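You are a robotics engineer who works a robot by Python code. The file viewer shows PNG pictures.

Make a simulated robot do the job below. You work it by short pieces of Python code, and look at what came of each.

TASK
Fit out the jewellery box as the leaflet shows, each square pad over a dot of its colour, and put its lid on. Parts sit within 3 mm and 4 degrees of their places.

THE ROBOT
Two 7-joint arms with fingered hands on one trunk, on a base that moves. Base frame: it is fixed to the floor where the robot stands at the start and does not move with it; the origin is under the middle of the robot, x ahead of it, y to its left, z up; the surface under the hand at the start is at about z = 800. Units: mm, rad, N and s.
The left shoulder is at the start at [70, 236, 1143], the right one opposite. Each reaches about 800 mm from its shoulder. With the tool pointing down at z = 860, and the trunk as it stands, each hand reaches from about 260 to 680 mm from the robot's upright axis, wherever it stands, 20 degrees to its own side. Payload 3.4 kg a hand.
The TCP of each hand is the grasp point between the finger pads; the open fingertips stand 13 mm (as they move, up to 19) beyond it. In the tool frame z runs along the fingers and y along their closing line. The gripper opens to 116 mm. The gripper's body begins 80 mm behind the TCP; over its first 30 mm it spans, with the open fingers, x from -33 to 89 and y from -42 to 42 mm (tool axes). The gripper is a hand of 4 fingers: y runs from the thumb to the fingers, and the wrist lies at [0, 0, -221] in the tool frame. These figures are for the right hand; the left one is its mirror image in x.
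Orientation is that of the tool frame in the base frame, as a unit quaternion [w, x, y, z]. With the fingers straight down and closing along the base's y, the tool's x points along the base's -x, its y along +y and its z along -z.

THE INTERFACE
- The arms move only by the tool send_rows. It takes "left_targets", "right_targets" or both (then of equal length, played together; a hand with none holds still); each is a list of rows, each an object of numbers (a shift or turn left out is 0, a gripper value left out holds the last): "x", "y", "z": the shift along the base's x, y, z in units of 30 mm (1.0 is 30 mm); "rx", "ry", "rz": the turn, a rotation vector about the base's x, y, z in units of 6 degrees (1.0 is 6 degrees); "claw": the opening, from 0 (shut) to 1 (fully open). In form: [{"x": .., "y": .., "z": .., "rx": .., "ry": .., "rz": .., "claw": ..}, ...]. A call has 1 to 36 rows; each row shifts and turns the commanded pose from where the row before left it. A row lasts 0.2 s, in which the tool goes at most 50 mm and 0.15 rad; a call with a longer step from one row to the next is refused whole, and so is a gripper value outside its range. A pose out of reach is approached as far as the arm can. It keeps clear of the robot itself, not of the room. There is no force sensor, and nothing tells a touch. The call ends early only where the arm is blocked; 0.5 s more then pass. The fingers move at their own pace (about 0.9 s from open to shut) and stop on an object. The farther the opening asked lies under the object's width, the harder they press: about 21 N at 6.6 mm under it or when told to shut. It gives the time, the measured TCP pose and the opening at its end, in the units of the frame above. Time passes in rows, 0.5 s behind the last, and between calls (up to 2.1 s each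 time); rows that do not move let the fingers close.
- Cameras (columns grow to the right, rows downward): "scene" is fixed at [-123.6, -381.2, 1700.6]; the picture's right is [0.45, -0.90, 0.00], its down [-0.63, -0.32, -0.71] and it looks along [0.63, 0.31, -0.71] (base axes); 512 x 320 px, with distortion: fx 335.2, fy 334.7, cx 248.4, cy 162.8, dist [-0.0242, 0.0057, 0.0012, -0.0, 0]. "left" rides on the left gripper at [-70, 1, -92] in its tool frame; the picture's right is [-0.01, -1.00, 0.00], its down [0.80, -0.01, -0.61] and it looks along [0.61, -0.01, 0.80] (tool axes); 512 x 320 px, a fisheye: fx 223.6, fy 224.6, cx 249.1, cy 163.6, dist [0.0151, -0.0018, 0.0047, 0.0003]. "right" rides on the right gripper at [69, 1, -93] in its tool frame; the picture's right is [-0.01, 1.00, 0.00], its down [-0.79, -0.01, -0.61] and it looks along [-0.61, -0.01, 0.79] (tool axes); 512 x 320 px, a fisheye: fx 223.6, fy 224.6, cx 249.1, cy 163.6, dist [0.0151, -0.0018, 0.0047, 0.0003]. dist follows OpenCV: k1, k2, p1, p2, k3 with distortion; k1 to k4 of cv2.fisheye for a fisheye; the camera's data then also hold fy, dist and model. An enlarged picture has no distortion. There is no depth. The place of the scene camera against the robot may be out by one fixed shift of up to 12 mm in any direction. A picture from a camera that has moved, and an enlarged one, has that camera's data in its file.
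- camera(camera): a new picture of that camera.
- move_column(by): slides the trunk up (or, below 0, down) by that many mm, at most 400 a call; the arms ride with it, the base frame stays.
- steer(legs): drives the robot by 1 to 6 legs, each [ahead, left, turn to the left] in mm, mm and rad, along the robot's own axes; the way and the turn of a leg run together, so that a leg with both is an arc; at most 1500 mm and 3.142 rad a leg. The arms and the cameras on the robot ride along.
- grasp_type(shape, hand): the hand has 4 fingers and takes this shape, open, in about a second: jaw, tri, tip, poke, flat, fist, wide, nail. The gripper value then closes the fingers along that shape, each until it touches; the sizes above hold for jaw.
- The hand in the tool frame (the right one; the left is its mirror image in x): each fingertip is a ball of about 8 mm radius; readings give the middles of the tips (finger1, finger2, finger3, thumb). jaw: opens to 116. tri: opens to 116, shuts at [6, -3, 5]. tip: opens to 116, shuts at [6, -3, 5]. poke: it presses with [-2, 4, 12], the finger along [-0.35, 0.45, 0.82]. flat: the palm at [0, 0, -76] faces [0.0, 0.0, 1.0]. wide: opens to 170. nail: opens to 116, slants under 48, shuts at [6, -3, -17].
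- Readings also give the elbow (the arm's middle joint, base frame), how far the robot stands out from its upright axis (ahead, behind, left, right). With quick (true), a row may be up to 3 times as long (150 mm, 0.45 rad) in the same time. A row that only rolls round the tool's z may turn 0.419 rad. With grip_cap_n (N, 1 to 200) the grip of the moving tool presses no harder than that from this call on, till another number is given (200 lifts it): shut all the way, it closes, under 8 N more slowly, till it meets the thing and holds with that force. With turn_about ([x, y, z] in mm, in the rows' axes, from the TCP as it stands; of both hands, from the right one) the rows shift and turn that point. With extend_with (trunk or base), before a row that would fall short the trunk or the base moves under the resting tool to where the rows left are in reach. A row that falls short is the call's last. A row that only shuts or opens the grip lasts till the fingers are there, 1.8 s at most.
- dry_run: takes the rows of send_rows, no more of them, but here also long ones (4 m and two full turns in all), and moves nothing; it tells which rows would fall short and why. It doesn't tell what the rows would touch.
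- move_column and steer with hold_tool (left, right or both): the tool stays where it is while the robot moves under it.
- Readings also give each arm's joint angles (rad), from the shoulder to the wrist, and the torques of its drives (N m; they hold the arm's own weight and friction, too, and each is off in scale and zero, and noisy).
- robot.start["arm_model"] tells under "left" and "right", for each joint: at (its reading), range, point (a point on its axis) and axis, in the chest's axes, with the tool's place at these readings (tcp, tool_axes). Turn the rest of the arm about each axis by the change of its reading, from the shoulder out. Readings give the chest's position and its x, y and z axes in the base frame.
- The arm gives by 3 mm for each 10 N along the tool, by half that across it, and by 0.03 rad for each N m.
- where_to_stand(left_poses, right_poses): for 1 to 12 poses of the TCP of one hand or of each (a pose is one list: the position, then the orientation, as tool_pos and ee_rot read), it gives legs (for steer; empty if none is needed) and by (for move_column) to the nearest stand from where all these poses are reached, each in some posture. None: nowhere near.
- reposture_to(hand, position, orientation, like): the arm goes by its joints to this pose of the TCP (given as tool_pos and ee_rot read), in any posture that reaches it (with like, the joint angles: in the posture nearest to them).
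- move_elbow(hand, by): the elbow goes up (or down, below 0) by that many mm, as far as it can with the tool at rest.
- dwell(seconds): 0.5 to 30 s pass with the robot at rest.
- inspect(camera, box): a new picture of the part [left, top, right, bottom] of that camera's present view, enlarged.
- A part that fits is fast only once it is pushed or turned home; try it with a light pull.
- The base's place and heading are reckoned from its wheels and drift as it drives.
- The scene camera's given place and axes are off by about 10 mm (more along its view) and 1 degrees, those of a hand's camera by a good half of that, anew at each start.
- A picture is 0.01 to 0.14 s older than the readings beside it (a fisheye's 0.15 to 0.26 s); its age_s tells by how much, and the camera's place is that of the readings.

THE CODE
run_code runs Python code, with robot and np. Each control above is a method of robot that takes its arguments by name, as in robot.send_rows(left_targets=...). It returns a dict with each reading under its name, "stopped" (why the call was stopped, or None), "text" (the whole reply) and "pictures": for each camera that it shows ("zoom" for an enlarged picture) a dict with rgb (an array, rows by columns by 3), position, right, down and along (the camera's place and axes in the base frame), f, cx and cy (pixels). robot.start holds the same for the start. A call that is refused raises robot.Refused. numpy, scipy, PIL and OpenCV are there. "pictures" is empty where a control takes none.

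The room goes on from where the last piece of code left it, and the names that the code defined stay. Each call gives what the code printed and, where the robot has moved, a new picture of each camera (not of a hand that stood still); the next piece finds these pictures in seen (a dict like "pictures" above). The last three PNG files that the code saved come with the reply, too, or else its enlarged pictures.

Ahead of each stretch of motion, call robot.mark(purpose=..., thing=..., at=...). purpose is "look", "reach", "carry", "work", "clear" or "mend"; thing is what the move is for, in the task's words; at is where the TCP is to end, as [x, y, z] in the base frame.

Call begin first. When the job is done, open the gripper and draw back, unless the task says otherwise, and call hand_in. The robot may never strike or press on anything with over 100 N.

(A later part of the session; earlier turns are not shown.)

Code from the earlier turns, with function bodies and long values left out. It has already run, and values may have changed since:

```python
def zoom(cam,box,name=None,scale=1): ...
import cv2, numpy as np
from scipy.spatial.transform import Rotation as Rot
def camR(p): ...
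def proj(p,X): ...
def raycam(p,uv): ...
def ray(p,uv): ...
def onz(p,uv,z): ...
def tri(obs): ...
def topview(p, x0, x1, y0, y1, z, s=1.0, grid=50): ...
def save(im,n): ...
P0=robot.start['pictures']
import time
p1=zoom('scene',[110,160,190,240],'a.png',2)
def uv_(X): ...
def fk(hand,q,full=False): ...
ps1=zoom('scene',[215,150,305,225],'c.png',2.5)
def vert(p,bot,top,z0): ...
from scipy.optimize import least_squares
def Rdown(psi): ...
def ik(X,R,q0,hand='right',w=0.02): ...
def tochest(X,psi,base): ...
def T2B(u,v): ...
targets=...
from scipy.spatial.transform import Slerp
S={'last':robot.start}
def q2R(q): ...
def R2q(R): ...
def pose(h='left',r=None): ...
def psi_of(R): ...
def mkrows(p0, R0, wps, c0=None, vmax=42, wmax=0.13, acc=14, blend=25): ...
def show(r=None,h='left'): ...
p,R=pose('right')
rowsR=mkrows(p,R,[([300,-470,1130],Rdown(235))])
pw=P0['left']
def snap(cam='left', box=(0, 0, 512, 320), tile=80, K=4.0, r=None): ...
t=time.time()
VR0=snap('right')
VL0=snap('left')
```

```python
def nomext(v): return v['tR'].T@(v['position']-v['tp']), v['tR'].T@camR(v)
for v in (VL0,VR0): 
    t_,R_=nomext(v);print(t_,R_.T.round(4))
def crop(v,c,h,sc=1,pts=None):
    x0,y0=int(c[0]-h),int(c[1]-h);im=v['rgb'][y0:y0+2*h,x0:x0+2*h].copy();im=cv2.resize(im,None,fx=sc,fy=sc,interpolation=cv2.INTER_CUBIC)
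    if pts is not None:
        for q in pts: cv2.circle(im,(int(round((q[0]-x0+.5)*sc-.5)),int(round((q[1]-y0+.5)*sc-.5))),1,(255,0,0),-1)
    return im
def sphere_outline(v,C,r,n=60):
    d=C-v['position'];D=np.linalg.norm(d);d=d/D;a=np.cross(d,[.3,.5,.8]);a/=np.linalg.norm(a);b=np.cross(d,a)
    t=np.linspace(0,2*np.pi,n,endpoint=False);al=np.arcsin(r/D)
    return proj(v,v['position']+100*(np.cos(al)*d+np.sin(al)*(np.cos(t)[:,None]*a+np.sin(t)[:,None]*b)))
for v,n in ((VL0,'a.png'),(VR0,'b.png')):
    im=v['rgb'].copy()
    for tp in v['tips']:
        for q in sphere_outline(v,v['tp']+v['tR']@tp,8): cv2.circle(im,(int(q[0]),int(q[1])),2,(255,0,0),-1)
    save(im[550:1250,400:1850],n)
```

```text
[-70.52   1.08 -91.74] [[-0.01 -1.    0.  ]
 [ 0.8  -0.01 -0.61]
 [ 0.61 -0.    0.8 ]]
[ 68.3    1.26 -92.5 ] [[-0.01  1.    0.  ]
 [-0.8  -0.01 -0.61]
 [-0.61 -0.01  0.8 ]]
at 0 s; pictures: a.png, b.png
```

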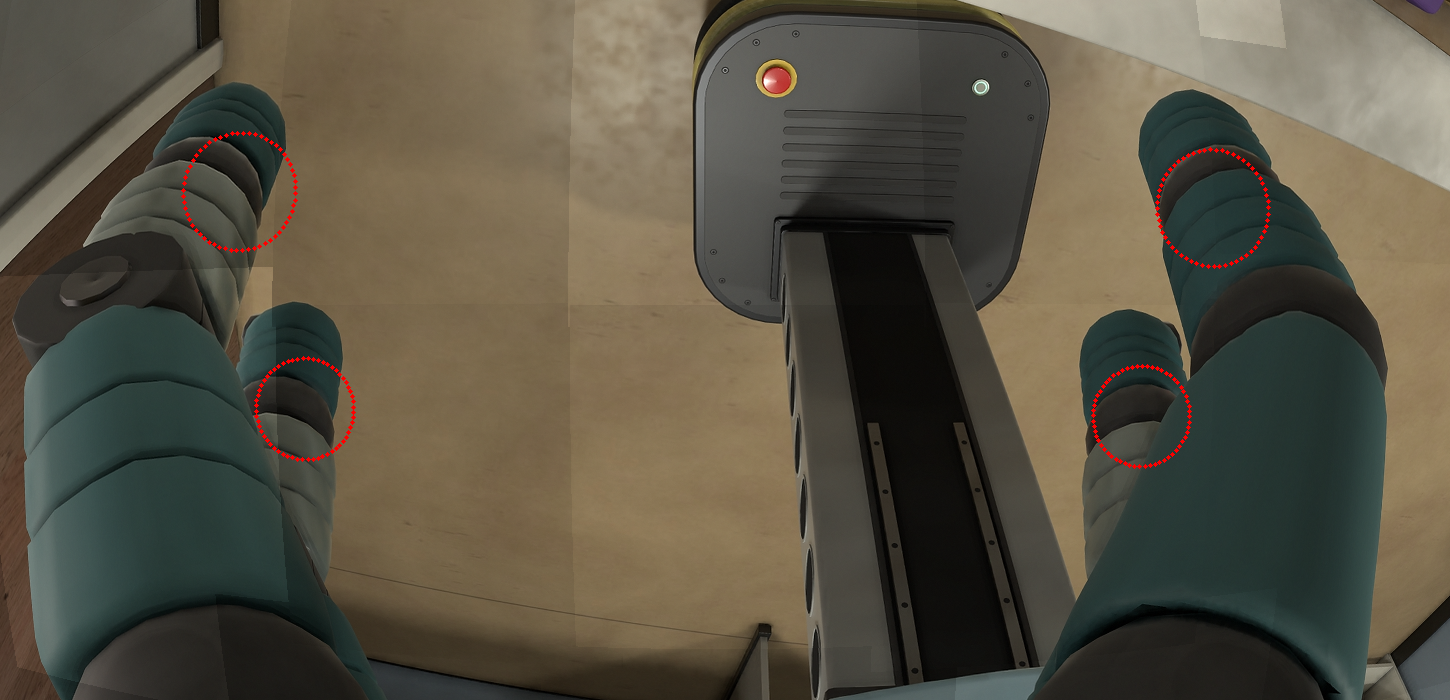

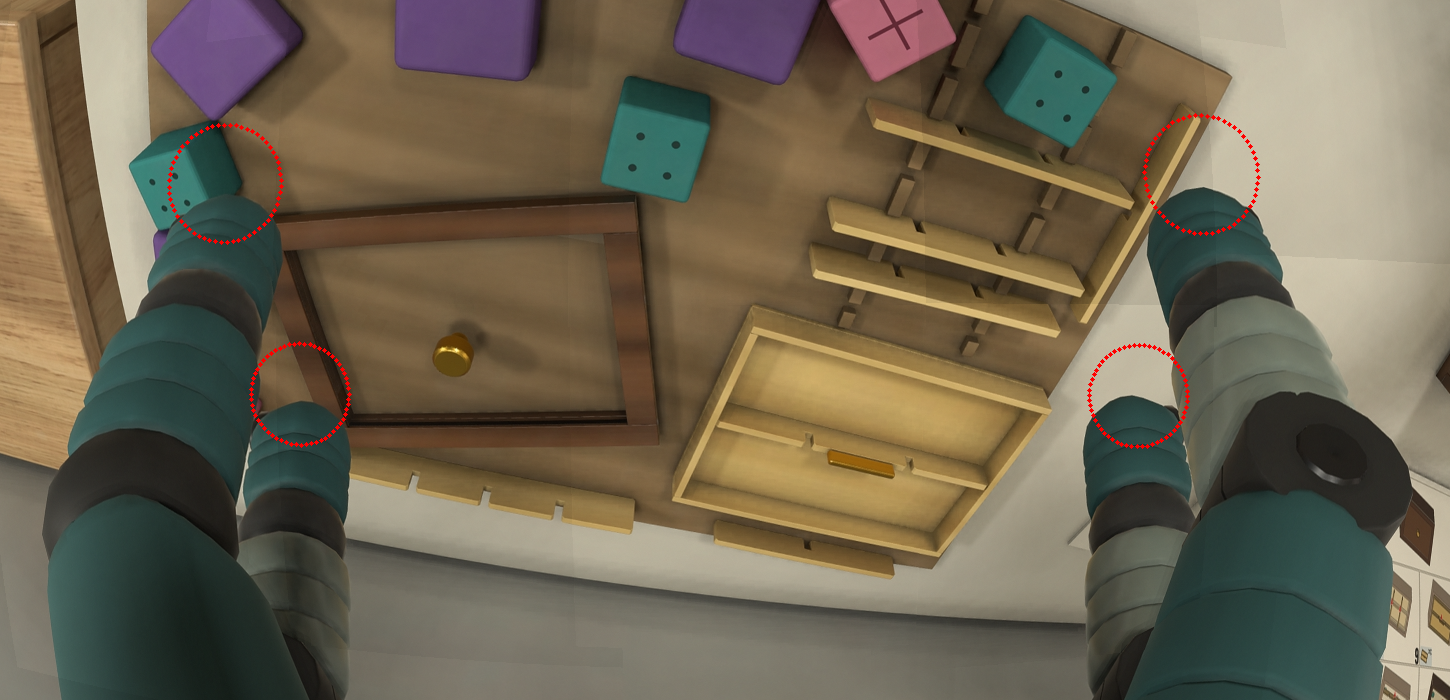

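```python
from scipy.ndimage import map_coordinates, gaussian_filter1d
_F=223.6*4;_W=2240;_H=1760
_gx,_gy=np.meshgrid((np.arange(_W)-_W/2)/_F,(np.arange(_H)-_H/2)/_F);_th=np.hypot(_gx,_gy)
_sc=np.where(_th<1.45,np.tan(np.minimum(_th,1.45))/np.maximum(_th,1e-9),1e6);_X=(_gx*_sc).astype(np.float32);_Y=(_gy*_sc).astype(np.float32)
def snap(cam='left',box=(64,0,448,240),tile=80,top=True):
    nx=int(np.ceil((box[2]-box[0])/tile));ny=int(np.ceil((box[3]-box[1])/tile))
    xs=np.linspace(box[0],box[2],nx+1);ys=np.linspace(box[1],box[3],ny+1)
    boxes=[[max(xs[i]-3,0),max(ys[j]-3,0),min(xs[i+1]+3,512),min(ys[j+1]+3,320)] for i in range(nx) for j in range(ny)]
    boxes+=[[0,0,512,320]]
    if top: boxes+=[[a,0,a+130,12] for a in (95,185,275)]+[[150,0,350,12]]
    T=sorted([zoom(cam,b) for b in boxes],key=lambda p:p['f'])
    out=np.zeros((_H,_W,3),np.uint8);have=np.zeros((_H,_W),bool)
    for p in T:
        h,w=p['rgb'].shape[:2];u=_X*p['f']+p['cx'];v=_Y*p['f']+p['cy']
        m=(u>1)&(u<w-2)&(v>1)&(v<h-2)
        if not m.any(): continue
        ii=np.where(m.any(1))[0];jj=np.where(m.any(0))[0];sl=(slice(ii[0],ii[-1]+1),slice(jj[0],jj[-1]+1))
        im=cv2.remap(p['rgb'],u[sl].astype(np.float32),v[sl].astype(np.float32),cv2.INTER_CUBIC);mm=m[sl];ov=mm&have[sl]
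        if ov.sum()>2000:
            for c in range(3):
                a=np.percentile(im[...,c][ov][::7],[10,25,50,75,90]);b=np.percentile(out[sl][...,c][ov][::7],[10,25,50,75,90])
                g=(a@b)/(a@a+1e-6);im[...,c]=np.clip(im[...,c]*g,0,255)
        out[sl][mm]=im[mm];have|=m
    r=S['last'];tp,tR=pose(cam,r)
    v=dict(rgb=out,position=p['position'],right=p['right'],down=p['down'],along=p['along'],f=_F,cx=_W/2,cy=_H/2,model='fisheye',dist=np.zeros(4),tp=tp,tR=tR,tips=np.array(r[cam+'_fingertips']),cam=cam,base=r['robot x, y, heading'],grip=r[cam+'_grip_width'],q=r[cam+'_joint angles'])
    v['nom']=nomext(v)
    if cam in EXT: setext(v)
    return v
EXT={}
NOM={'left':nomext(VL0),'right':nomext(VR0)}
def withext(v,e,dp=None):
    t,R=NOM[v['cam']];tp,tR=v['tp'],v['tR']
    if dp is not None: tp=tp+dp[:3];tR=Rot.from_rotvec(dp[3:]).as_matrix()@tR
    Rc=tR@Rot.from_rotvec(e[3:]).as_matrix()@R;w=dict(v)
    w.update(position=tp+tR@(t+e[:3]),right=Rc[:,0],down=Rc[:,1],along=Rc[:,2],tp=tp,tR=tR);return w
def setext(v): v.update(withext(v,EXT[v['cam']]))
def camR(p):
    M=np.array([p['right'],p['down'],p['along']]).T
    if abs(M[:,0]@M[:,1])+abs(M[:,0]@M[:,2])+abs(M[:,1]@M[:,2])<1e-9: return M
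    u,s,vt=np.linalg.svd(M); return u@vt
def raycam(p,uv):
    uv=np.atleast_2d(np.array(uv,float)); fy=p.get('fy',p['f']); m=p.get('model',None)
    K=np.array([[p['f'],0,p['cx']],[0,fy,p['cy']],[0,0,1]])
    if m=='fisheye' and not np.any(p['dist']):
        g=(uv-[p['cx'],p['cy']])/p['f'];th=np.maximum(np.hypot(*g.T),1e-9);return np.c_[g*(np.sin(th)/th)[:,None],np.cos(th)]
    if m=='fisheye': xy=cv2.fisheye.undistortPoints(uv[None],K,np.array(p['dist']))[0]
    elif m=='radial': xy=cv2.undistortPoints(uv[:,None],K,np.array(p['dist']))[:,0]
    else: xy=(uv-[p['cx'],p['cy']])/[p['f'],fy]
    d=np.c_[xy,np.ones(len(xy))]; return d/np.linalg.norm(d,axis=1)[:,None]
def profile(img,pts,nrm,rng):
    t=np.arange(-rng-3,rng+3.01,0.5);g=(pts[:,None,:]+t[None,:,None]*nrm[:,None,:]).astype(np.float32)
    return t,cv2.remap(img,g[...,0],g[...,1],cv2.INTER_LINEAR).astype(np.float32)
def findedge(img,pts,nrm,rng,sig=1.0,pref=0.0):
    tan=np.c_[-nrm[:,1],nrm[:,0]];pr=0
    for k in (-2,-1,0,1,2):
        t,a=profile(img,pts+k*tan,nrm,rng);pr=pr+a/5
    g=np.linalg.norm(gaussian_filter1d(pr,sig*2,axis=1,order=1),axis=2)*2
    pk=np.zeros_like(g,bool);pk[:,1:-1]=(g[:,1:-1]>=g[:,:-2])&(g[:,1:-1]>g[:,2:]);pk[:,np.abs(t)>rng]=False
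    sc=np.where(pk,g*np.exp(-pref*(t/rng)**2),0);i=np.clip(sc.argmax(1),1,len(t)-2);n=np.arange(len(pts))
    a,b,c=g[n,i-1],g[n,i],g[n,i+1];off=t[i]+0.5*0.5*(a-c)/np.minimum(a-2*b+c,-1e-6)
    return pts+off[:,None]*nrm,np.where(sc.max(1)>0,b,0)
def tiprays(v,e,rng,r=8):
    w=withext(v,e);out=[]
    for tp in v['tips']:
        C=v['tp']+v['tR']@tp;o=sphere_outline(w,C,r,72);c=proj(w,C)[0];ax=proj(w,C+v['tR'][:,2]*5)[0]-c;ax/=np.linalg.norm(ax)
        n=(o-c)/np.linalg.norm(o-c,axis=1)[:,None];inn=proj(w,C-v['tR'][:,1]*np.sign(tp[1])*3)[0]-c;inn/=np.linalg.norm(inn)
        k=(n@ax>0.0)&(n@inn>-0.45)
        q,g=findedge(v['rgb'],o[k],n[k],rng);out.append(q[g>3])
    return out
def fittips(v,e0,its=(25,10,5)):
    e=e0.copy();r=8.
    for rng in its:
        Q=tiprays(v,e,rng,r)
        def f(x):
            w=withext(v,x[:6]);res=[]
            for q,tp in zip(Q,v['tips']):
                C=v['tp']+v['tR']@tp;res.append((np.linalg.norm(np.cross(C-w['position'],ray(w,q)),axis=1)-x[6])/0.5/np.sqrt(len(q))*1.5)
            return np.r_[np.concatenate(res),x[:3]/8,x[3:6]/0.01,(x[6]-8)/0.5]
        s=least_squares(f,np.r_[e,r],loss='soft_l1');e=s.x[:6];r=s.x[6];print(e[:3],np.degrees(e[3:]),r,s.cost)
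    return e,Q,r
eL,Q,r=fittips(VL0,np.array([6,-1.5,-5,0,0,0.]))
eR,Q2,r2=fittips(VR0,np.array([6,0,6,0,0,0.]))
w=withext(VL0,eL);im=VL0['rgb'].copy()
for tp,qq in zip(w['tips'],Q):
    for q in sphere_outline(w,w['tp']+w['tR']@tp,r): cv2.circle(im,(int(q[0]),int(q[1])),1,(255,0,0),-1)
    for q in qq: cv2.circle(im,(int(q[0]),int(q[1])),1,(255,255,0),-1)
save(im[600:1000,500:1750],'a.png')
```

```text
[ 5.09 -2.63 -4.93] [0.02 0.65 0.11] 8.145783835489866 3.3817679467762005
[ 5.12 -2.57 -4.99] [0.03 0.66 0.1 ] 8.096729448172152 3.2862281789244836
[ 5.09 -2.63 -5.03] [0.02 0.67 0.12] 8.06115031586966 2.595459701765917
[ 8.73 -0.37  3.83] [-0.29 -0.28 -0.06] 7.752277835517248 7.385200663676248
[ 8.7  -0.74  3.98] [-0.44 -0.27 -0.12] 7.718355366471231 4.200572699808598
[ 8.45 -0.42  3.67] [-0.41 -0.12 -0.02] 7.726414293558062 3.1282554515910865
at 0 s; pictures: a.png
```

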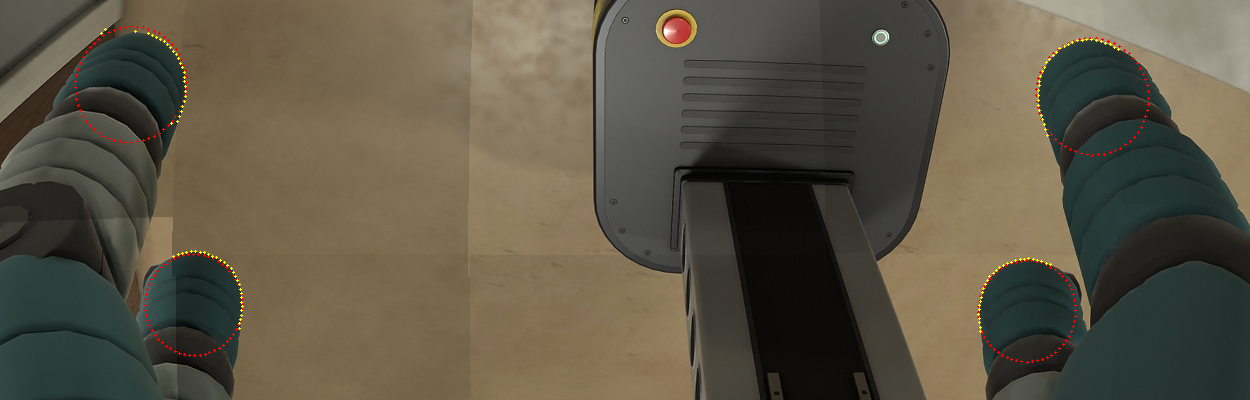

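```python
EXT['left']=eL.copy();EXT['right']=eR.copy();setext(VL0);setext(VR0)
def leg_to(x,y,hdeg):
    bx,by,bh=S['last']['robot x, y, heading'];ch=np.array(S['last']['chest axes'][0]);bh=np.arctan2(ch[1],ch[0]) if abs(np.arctan2(ch[1],ch[0])-bh)<0.05 else bh
    d=np.array([[np.cos(bh),np.sin(bh)],[-np.sin(bh),np.cos(bh)]])@[x-bx,y-by];t=np.radians(hdeg)-bh
    Vm=np.eye(2) if abs(t)<1e-4 else np.array([[np.sin(t),-(1-np.cos(t))],[1-np.cos(t),np.sin(t)]])/t
    a=np.linalg.solve(Vm,d);return [float(a[0]),float(a[1]),float(t)]
robot.mark(purpose='clear',thing='right hand, out of the way of the parts',at=[300,-470,1130])
S['last']=robot.send_rows(right_targets=rowsR);show(h='right')
leg=leg_to(241,71,-48);print(leg)
robot.mark(purpose='reach',thing='first long divider',at=[680,-134,1119])
S['last']=robot.steer(legs=[leg]);print(S['last']['text'])
```

```text
right pos [ 299.4 -470.6 1131.1] psi 235.13 tilt [-0.05  0.1 ] grip 115.8 stopped None
  q [0.768, 2.014, -0.33, 1.881, -1.096, 1.906, 0.761] elbow [16.7, -485.8, 1240.5] base [1.3, 1.0, -0.0] chest z 1144.3 t 3.2
[196.1924673762318, 166.26253907556983, -0.8377580409572782]
clock: 6.0
left_tool_pos: [673.3, -163.4, 1119.5]
left_ee_rot: [0.001, 0.428, 0.904, 0.001]
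left_grip_width: 115.8
left_shape: jaw
left_fingertips: [[-19.2, 66.0, 5.9], [19.2, 66.1, 4.7], [19.5, -66.8, 4.7], [-18.4, -66.7, 5.2]]
left_joint angles: [1.824, 0.764, -1.271, 1.695, -1.309, 2.011, -0.552]
left_joint torques: [9.55, -1.12, 5.51, -1.18, -0.1, -0.08, -0.02]
left_elbow: [735.4, 106.8, 1206.6]
right_tool_pos: [70.7, -466.7, 1130.8]
right_ee_rot: [0.001, -0.038, 0.999, 0.001]
right_grip_width: 115.8
right_shape: jaw
right_fingertips: [[19.2, 65.6, 5.5], [-19.3, 66.1, 4.4], [-18.2, -65.9, 5.0], [19.5, -66.4, 5.1]]
right_joint angles: [0.77, 2.016, -0.333, 1.881, -1.094, 1.906, 0.761]
right_joint torques: [3.59, 7.77, 8.43, -2.15, -0.02, 0.02, 0.02]
right_elbow: [-122.6, -258.8, 1240.8]
trunk travel left (down, up): [-650.0, 290.0]
robot x, y, heading: [246.9, 62.7, -0.882]
stands out: [541.0, 263.0, 476.0, 555.0]
chest position: [245.1, 59.8, 1144.1]
chest axes: [[0.6328, -0.7743, -0.0013], [0.7743, 0.6328, 0.0013], [-0.0002, -0.0018, 1.0]]
at 6 s; pictures: scene, right, left
```

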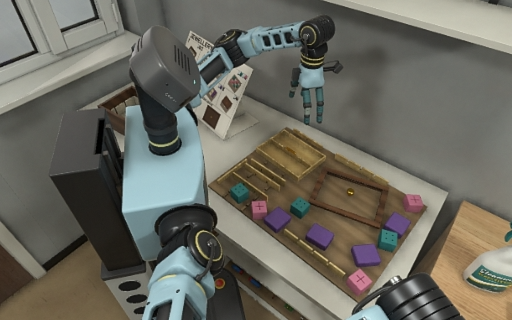

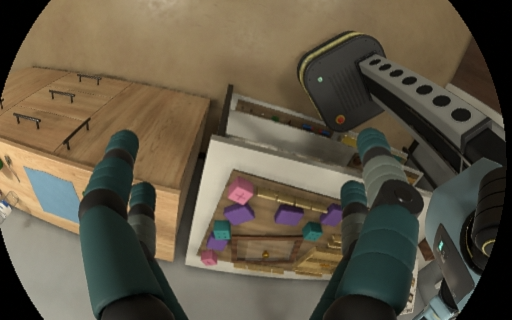

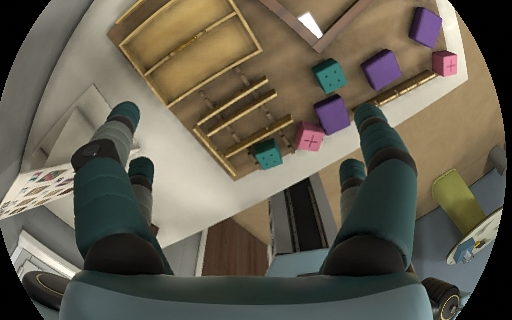

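```python
V1=snap('left')
save(cv2.resize(V1['rgb'][0:1200,300:1950],None,fx=.8,fy=.8,interpolation=cv2.INTER_AREA),'a.png')
psB=zoom('scene',[240,115,440,310],'b.png',2.5)
pr=zoom('right',[200,20,430,200],'c.png',2)
```

```text
at 6 s; pictures: a.png, b.png, c.png
```

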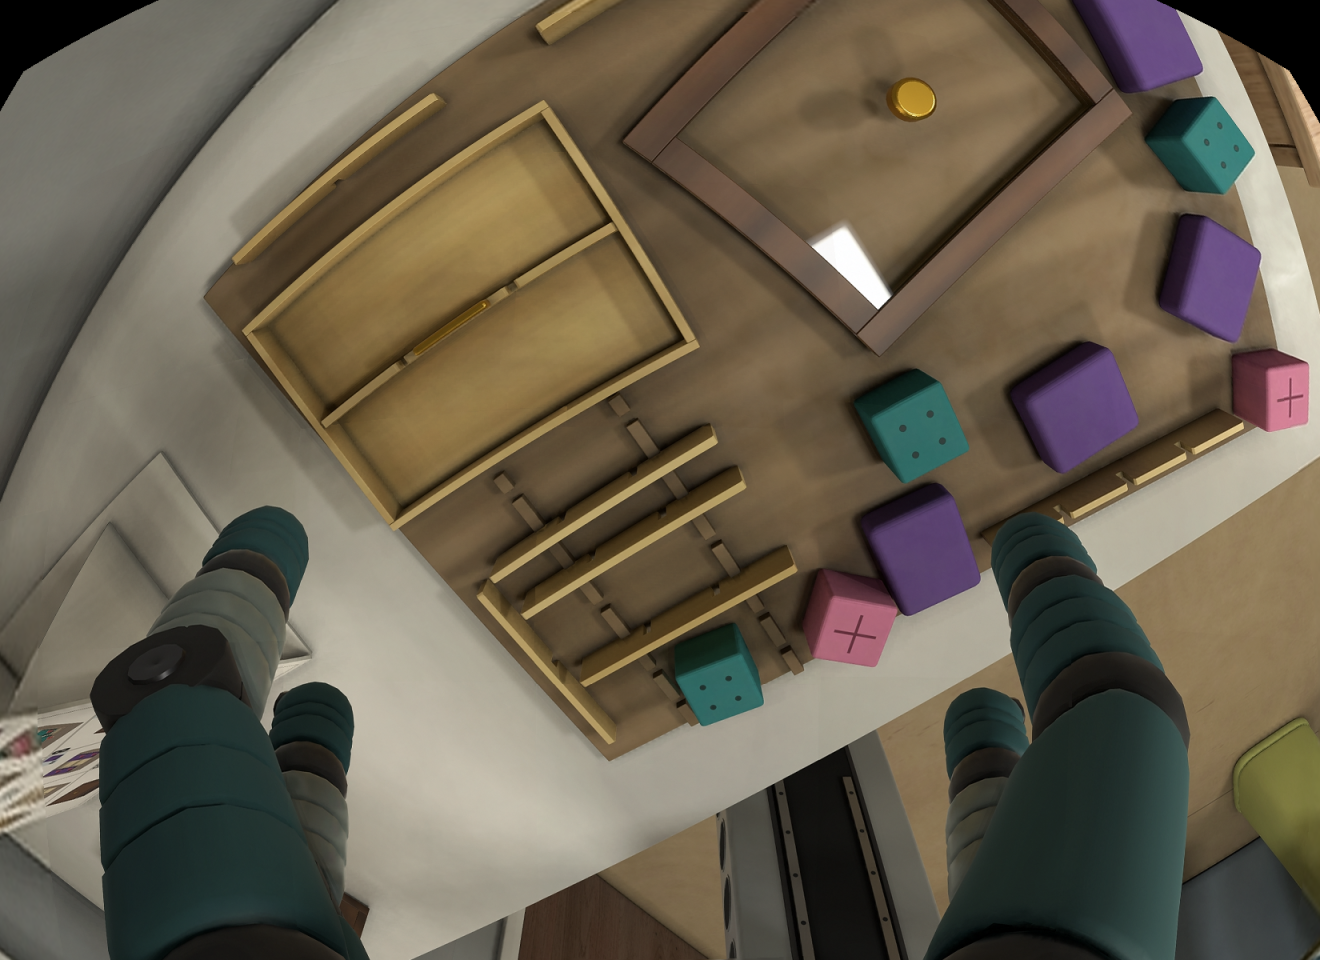

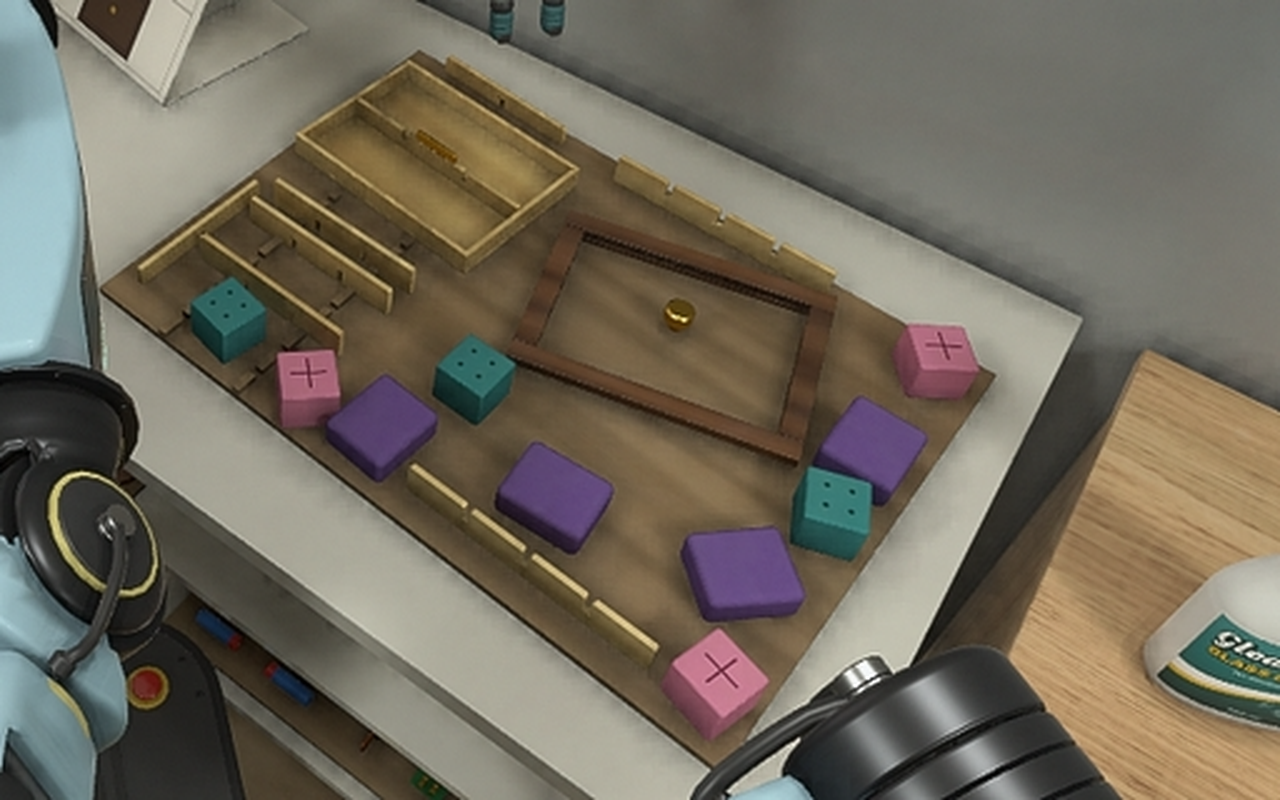

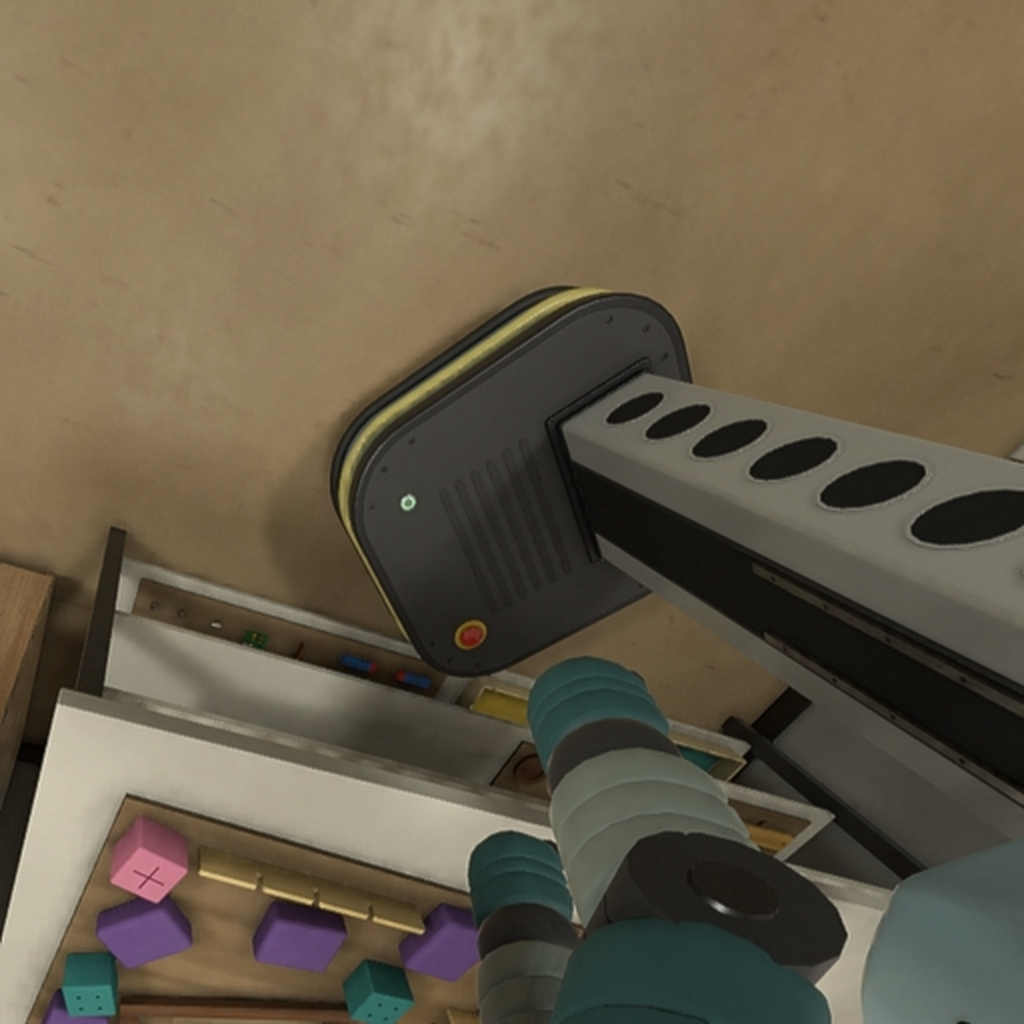

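```python
def zx(p,cam):
    v=dict(p);v['cam']=cam;v['tp'],v['tR']=pose(cam);return withext(v,EXT[cam])
prx=zx(pr,'right')
for a,b in (((325,147),(833,815)),((398,342),(750,746))):
    X,e=tri([(p1,np.array(a)/2),(prx,np.array(b)/2)]);print(uv_(X),e)
zs=X[2]
print('lower shelf edge',uv_(onz(prx,np.array([[125,562],[400,635],[530,680],[750,746]])/2,zs)))
print('leg',uv_(onz(prx,np.array([[118,530],[733,720]])/2,0)))
B=onz(prx,np.array([[470,676],[430,660],[400,625],[520,660],[640,600],[470,634],[408,502]])/2,250);print(uv_(B))
hb=S['last']['robot x, y, heading'];Rb=Rot.from_euler('z',hb[2]).as_matrix();print((B-[hb[0],hb[1],0])@Rb)
print('base centre',uv_(np.array([hb[0],hb[1],0])))
pr_=zoom('right',[270,95,350,150],'a.png',2)
```

```text
[[546.0, 970.0, 261.0]] [7.67352837710519, 7.673528377105273]
[[547.0, 973.0, 30.0]] [8.736793257144729, 8.736793257144999]
lower shelf edge [[529.0, -418.0, 30.0], [525.0, 121.0, 30.0], [543.0, 419.0, 30.0], [556.0, 975.0, 30.0]]
leg [[488.0, -443.0, 0.0], [522.0, 922.0, 0.0]]
[[480.0, 157.0, 250.0], [471.0, 80.0, 250.0], [430.0, 5.0, 250.0], [432.0, 220.0, 250.0], [294.0, 337.0, 250.0], [414.0, 118.0, 250.0], [261.0, -70.0, 250.0]]
[[ 169.53  191.14  250.  ]
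 [ 210.98  125.26  250.  ]
 [ 224.82   40.8   250.  ]
 [  93.71  210.27  250.  ]
 [ -87.54  216.66  250.  ]
 [ 142.33  119.19  250.  ]
 [ 139.48 -123.05  250.  ]]
base centre [[228.0, 113.0, 0.0]]
at 6 s; pictures: a.png
```

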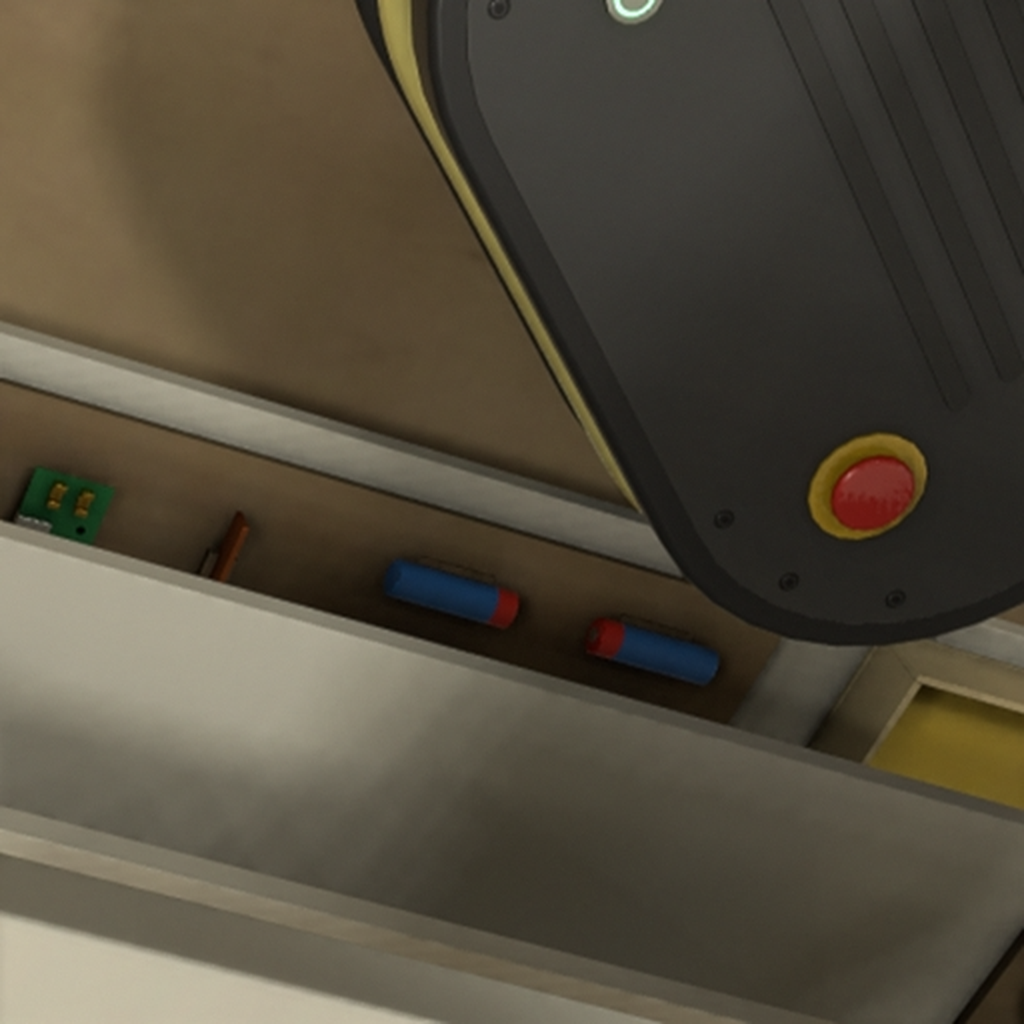

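```python
pa=zx(zoom('right',[205,75,265,145],'a.png',2),'right')
pb2=zx(zoom('right',[350,110,430,180],'b.png',2),'right')
print(uv_(pa['position']),S['last']['stopped'])
```

```text
[[93.0, -463.0, 1219.0]] None
at 6 s; pictures: a.png, b.png
```

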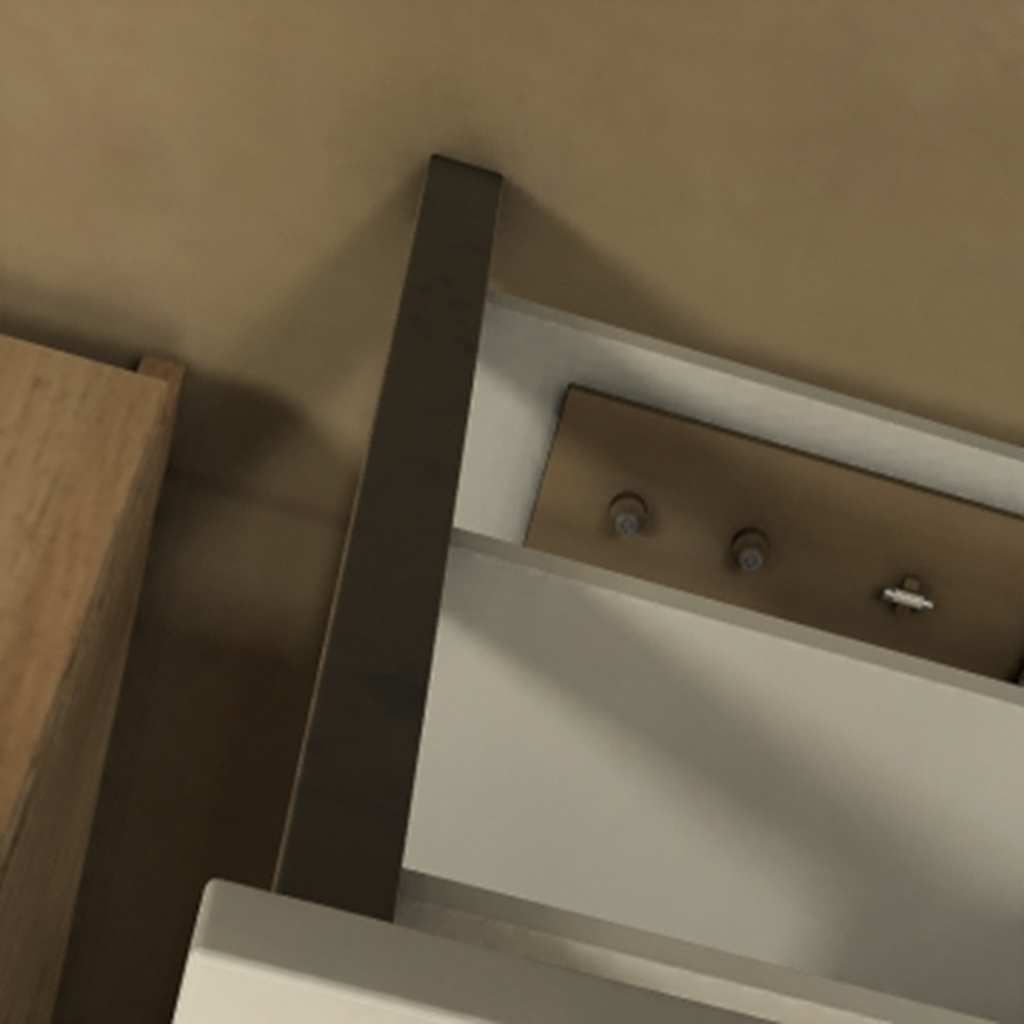

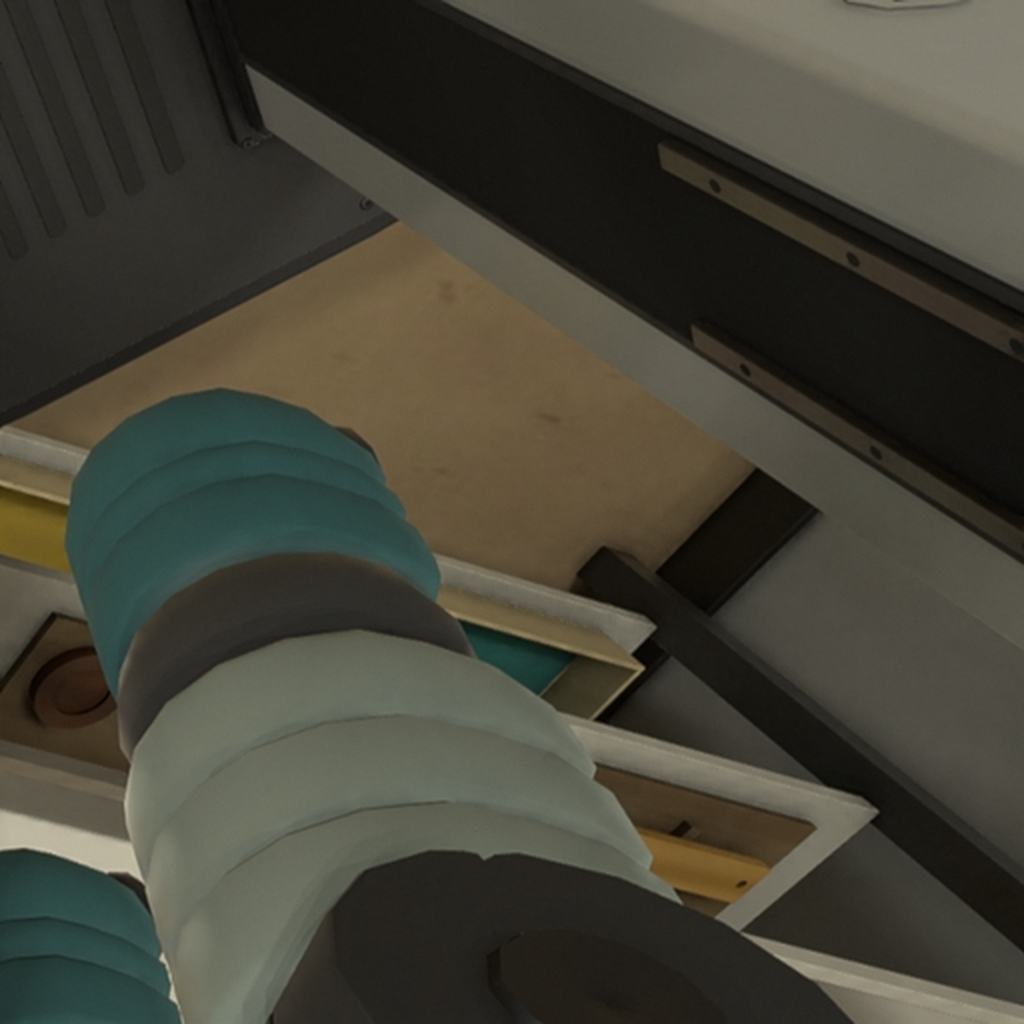

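```python
def px(a,x0=300,y0=0,s=.8): return (np.array(a,float)+.5)/s-.5+[x0,y0]
L=onz(V1,px([[1243,424],[1187,454],[1129,486],[1066,519]]),835);print(L)
print('pink',onz(V1,px([[855,634],[1290,398]]),847),'start:',onz(VR0,px([[777,344],[337,260]],0,0,.6),847))
print('teal',onz(V1,px([[721,693],[923,434]]),847),'start:',onz(VR0,px([[877,387],[634,424]],0,0,.6),847))
print('board corners',onz(V1,px([[608,760],[205,297]]),805),onz(VR0,px([[977,374]],0,0,.6),805),onz(VL0,px([[800,186]],0,0,.6),805))
p,R=pose()
rows=mkrows(p,R,[([425,-321,945],Rdown(254),0.26)],c0=1.0)
print(len(rows),robot.dry_run(left_targets=rows)['text'])
```

```text
[[ 376.25 -417.14  835.  ]
 [ 391.8  -364.99  835.  ]
 [ 405.79 -315.34  835.  ]
 [ 420.75 -265.94  835.  ]]
pink [[ 470.97 -115.27  847.  ]
 [ 373.28 -457.98  847.  ]] start: [[ 480.31 -114.27  847.  ]
 [ 383.89 -459.43  847.  ]]
teal [[ 504.35  -27.06  847.  ]
 [ 538.31 -229.9   847.  ]] start: [[ 513.23  -26.46  847.  ]
 [ 549.05 -226.44  847.  ]]
board corners [[503.54  98.6  805.  ]
 [924.75 -33.89 805.  ]] [[508.95  95.61 805.  ]] [[505.98  94.78 805.  ]]
19 every row is in reach
left fingertips at the last pose, as now bent (base frame): [[368.0, -285.0, 940.0], [357.0, -321.0, 940.0], [484.0, -358.0, 940.0], [495.0, -321.0, 940.0]]
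at 6 s; pictures: scene
```

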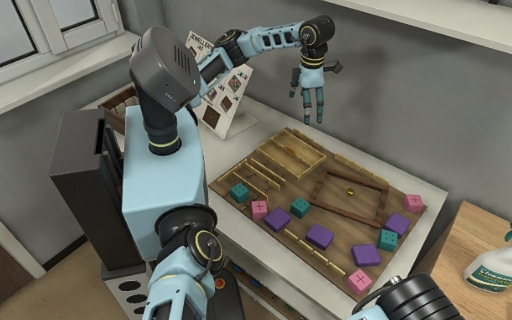

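```python
S['claw']=1.0
def move(wps,cap=None,quiet=False,**k):
    p,R=pose();rows=mkrows(p,R,wps,c0=S['claw'],**k)
    for w in wps:
        if len(w)>2 and w[2] is not None: S['claw']=w[2]
    ex={} if cap is None else {'grip_cap_n':cap}
    for i in range(0,len(rows),36):
        S['last']=robot.send_rows(left_targets=rows[i:i+36],**ex)
        if S['last']['stopped']: break
    p,R=pose();print('rows',len(rows),'err',p-np.array(wps[-1][0]),np.degrees(Rot.from_matrix(R@wps[-1][1].T).as_rotvec()))
    if not quiet: show()
robot.mark(purpose='reach',thing='first long divider',at=[412,-317,930])
move([([425,-305,990],Rdown(245),0.3),([412,-317,930],Rdown(254),0.26)])
print(S['last']['left_fingertips'])
V2=snap('left')
save(cv2.resize(V2['rgb'][0:1300,300:1950],None,fx=.8,fy=.8,interpolation=cv2.INTER_AREA),'a.png')
```

```text
rows 20 err [ 2.5 -2.5  1.1] [-0.09 -0.07 -0.1 ]
left pos [ 414.5 -319.5  931.1] psi 253.90 tilt [ 0.07 -0.09] grip 29.3 stopped None
  q [1.85, -0.091, -1.82, 1.417, -1.25, 1.351, 2.042] elbow [598.2, -78.6, 1212.1] base [246.9, 62.8, -0.882] chest z 1141.1 t 10.7
[[-19.0, 23.1, 5.2], [19.1, 23.1, 5.3], [19.1, -22.6, 4.5], [-19.4, -23.3, 5.2]]
at 11 s; pictures: scene, left, a.png
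```

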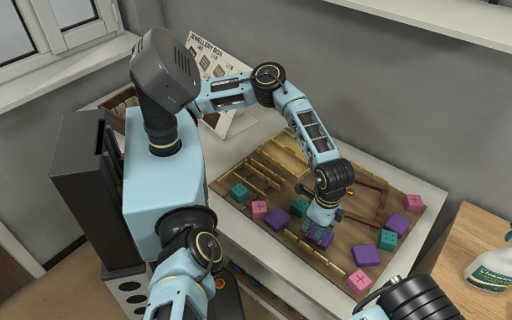

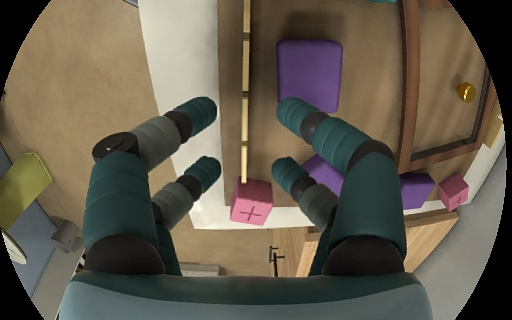

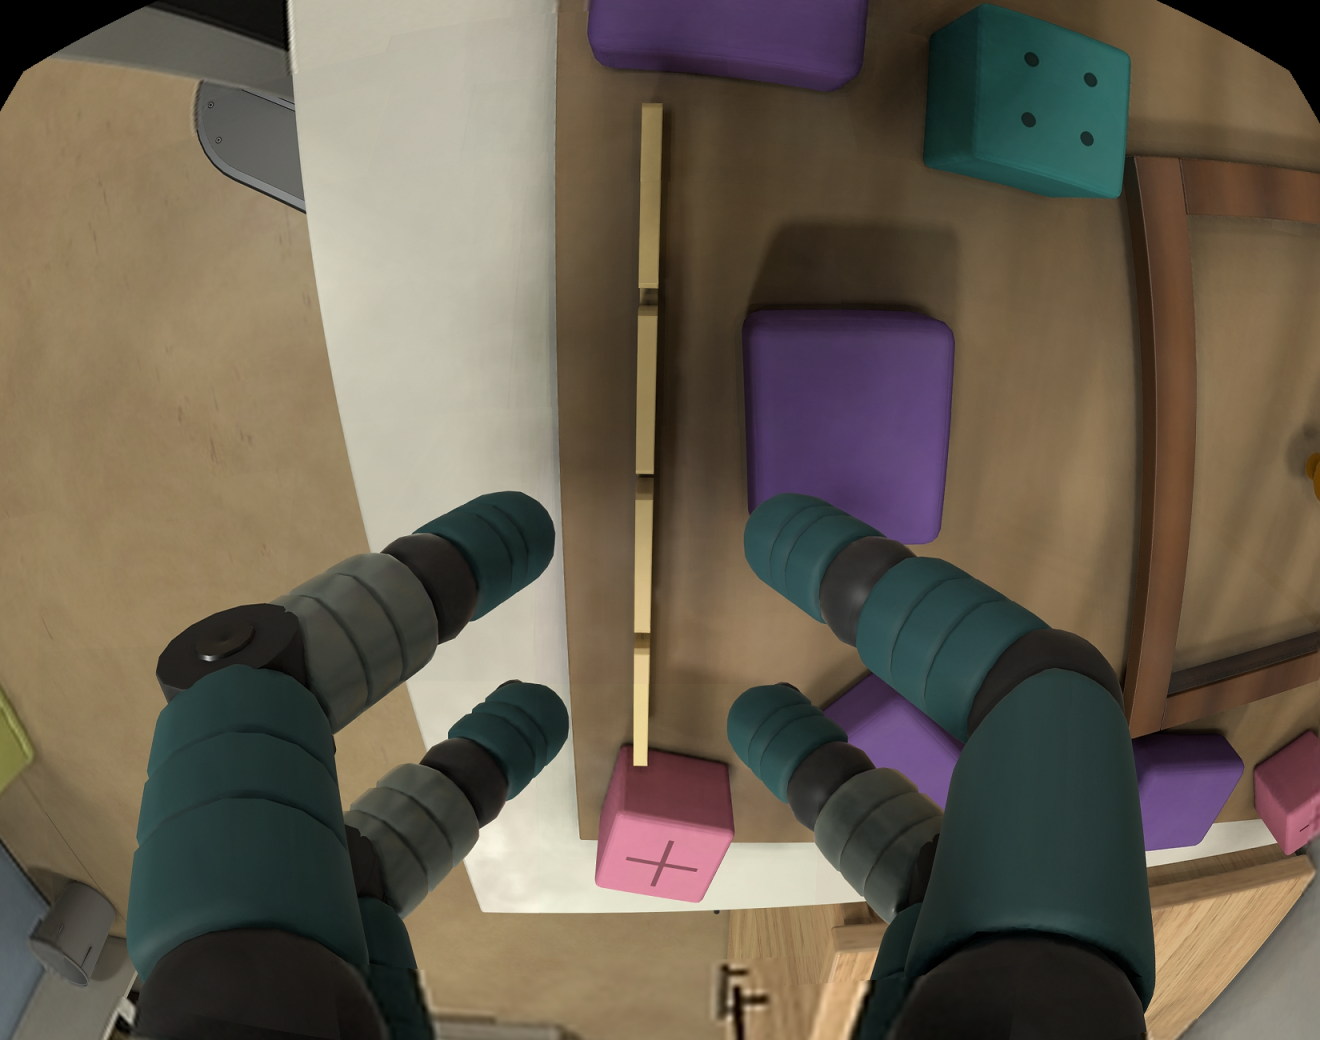

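```python
def intool(v,uv,axis,val):
    o=v['tR'].T@(v['position']-v['tp']);d=ray(v,uv)@v['tR'];t=(val-o[axis])/d[:,axis];return o+d*t[:,None]
print('30 near R',intool(V2,px([[795,541],[868,590],[1040,705],[1040,1010]]),0,-19))
print('30 near L',intool(V2,px([[505,540],[428,585],[255,690],[255,1010]]),0,-19))
print('30 far R',intool(V2,px([[769,725],[833,785],[945,880]]),0,19))
print('116 near R',intool(V1,px([[1035,555],[1052,600],[1110,725],[1060,1040]]),0,-19))
print('116 near L',intool(V1,px([[265,550],[243,595],[180,710]]),0,-19))
for v in (V2,VL0):
    save(cv2.resize(v['rgb'][500:1760,300:1950],None,fx=.6,fy=.6,interpolation=cv2.INTER_AREA),'a.png' if v is V2 else 'b.png')
ps=zoom('scene',[290,180,350,250],'c.png',2)
e,Q,r=fittips(V2,EXT['left'],its=(12,6))
```

```text
30 near R [[-19.   -23.44   4.42]
 [-19.   -31.41 -10.98]
 [-19.   -46.91 -36.97]
 [-19.   -31.18 -74.98]]
30 near L [[-19.    21.87   4.24]
 [-19.    30.49 -10.15]
 [-19.    46.67 -34.93]
 [-19.    28.77 -75.49]]
30 far R [[ 19.   -23.09   5.37]
 [ 19.   -32.39 -10.79]
 [ 19.   -46.92 -32.5 ]]
116 near R [[-19.   -66.58   4.89]
 [-19.   -61.8  -10.98]
 [-19.   -55.47 -40.73]
 [-19.   -32.08 -77.84]]
116 near L [[-19.    65.72   5.35]
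 [-19.    61.53 -10.66]
 [-19.    56.26 -38.96]]
[ 4.4  -1.99 -8.37] [ 0.03  0.14 -0.  ] 7.972638805762716 2.6798943487145177
[ 4.34 -1.92 -8.4 ] [ 0.02  0.13 -0.07] 7.95813836140166 1.5390467875529046
at 11 s; pictures: a.png, b.png, c.png
```

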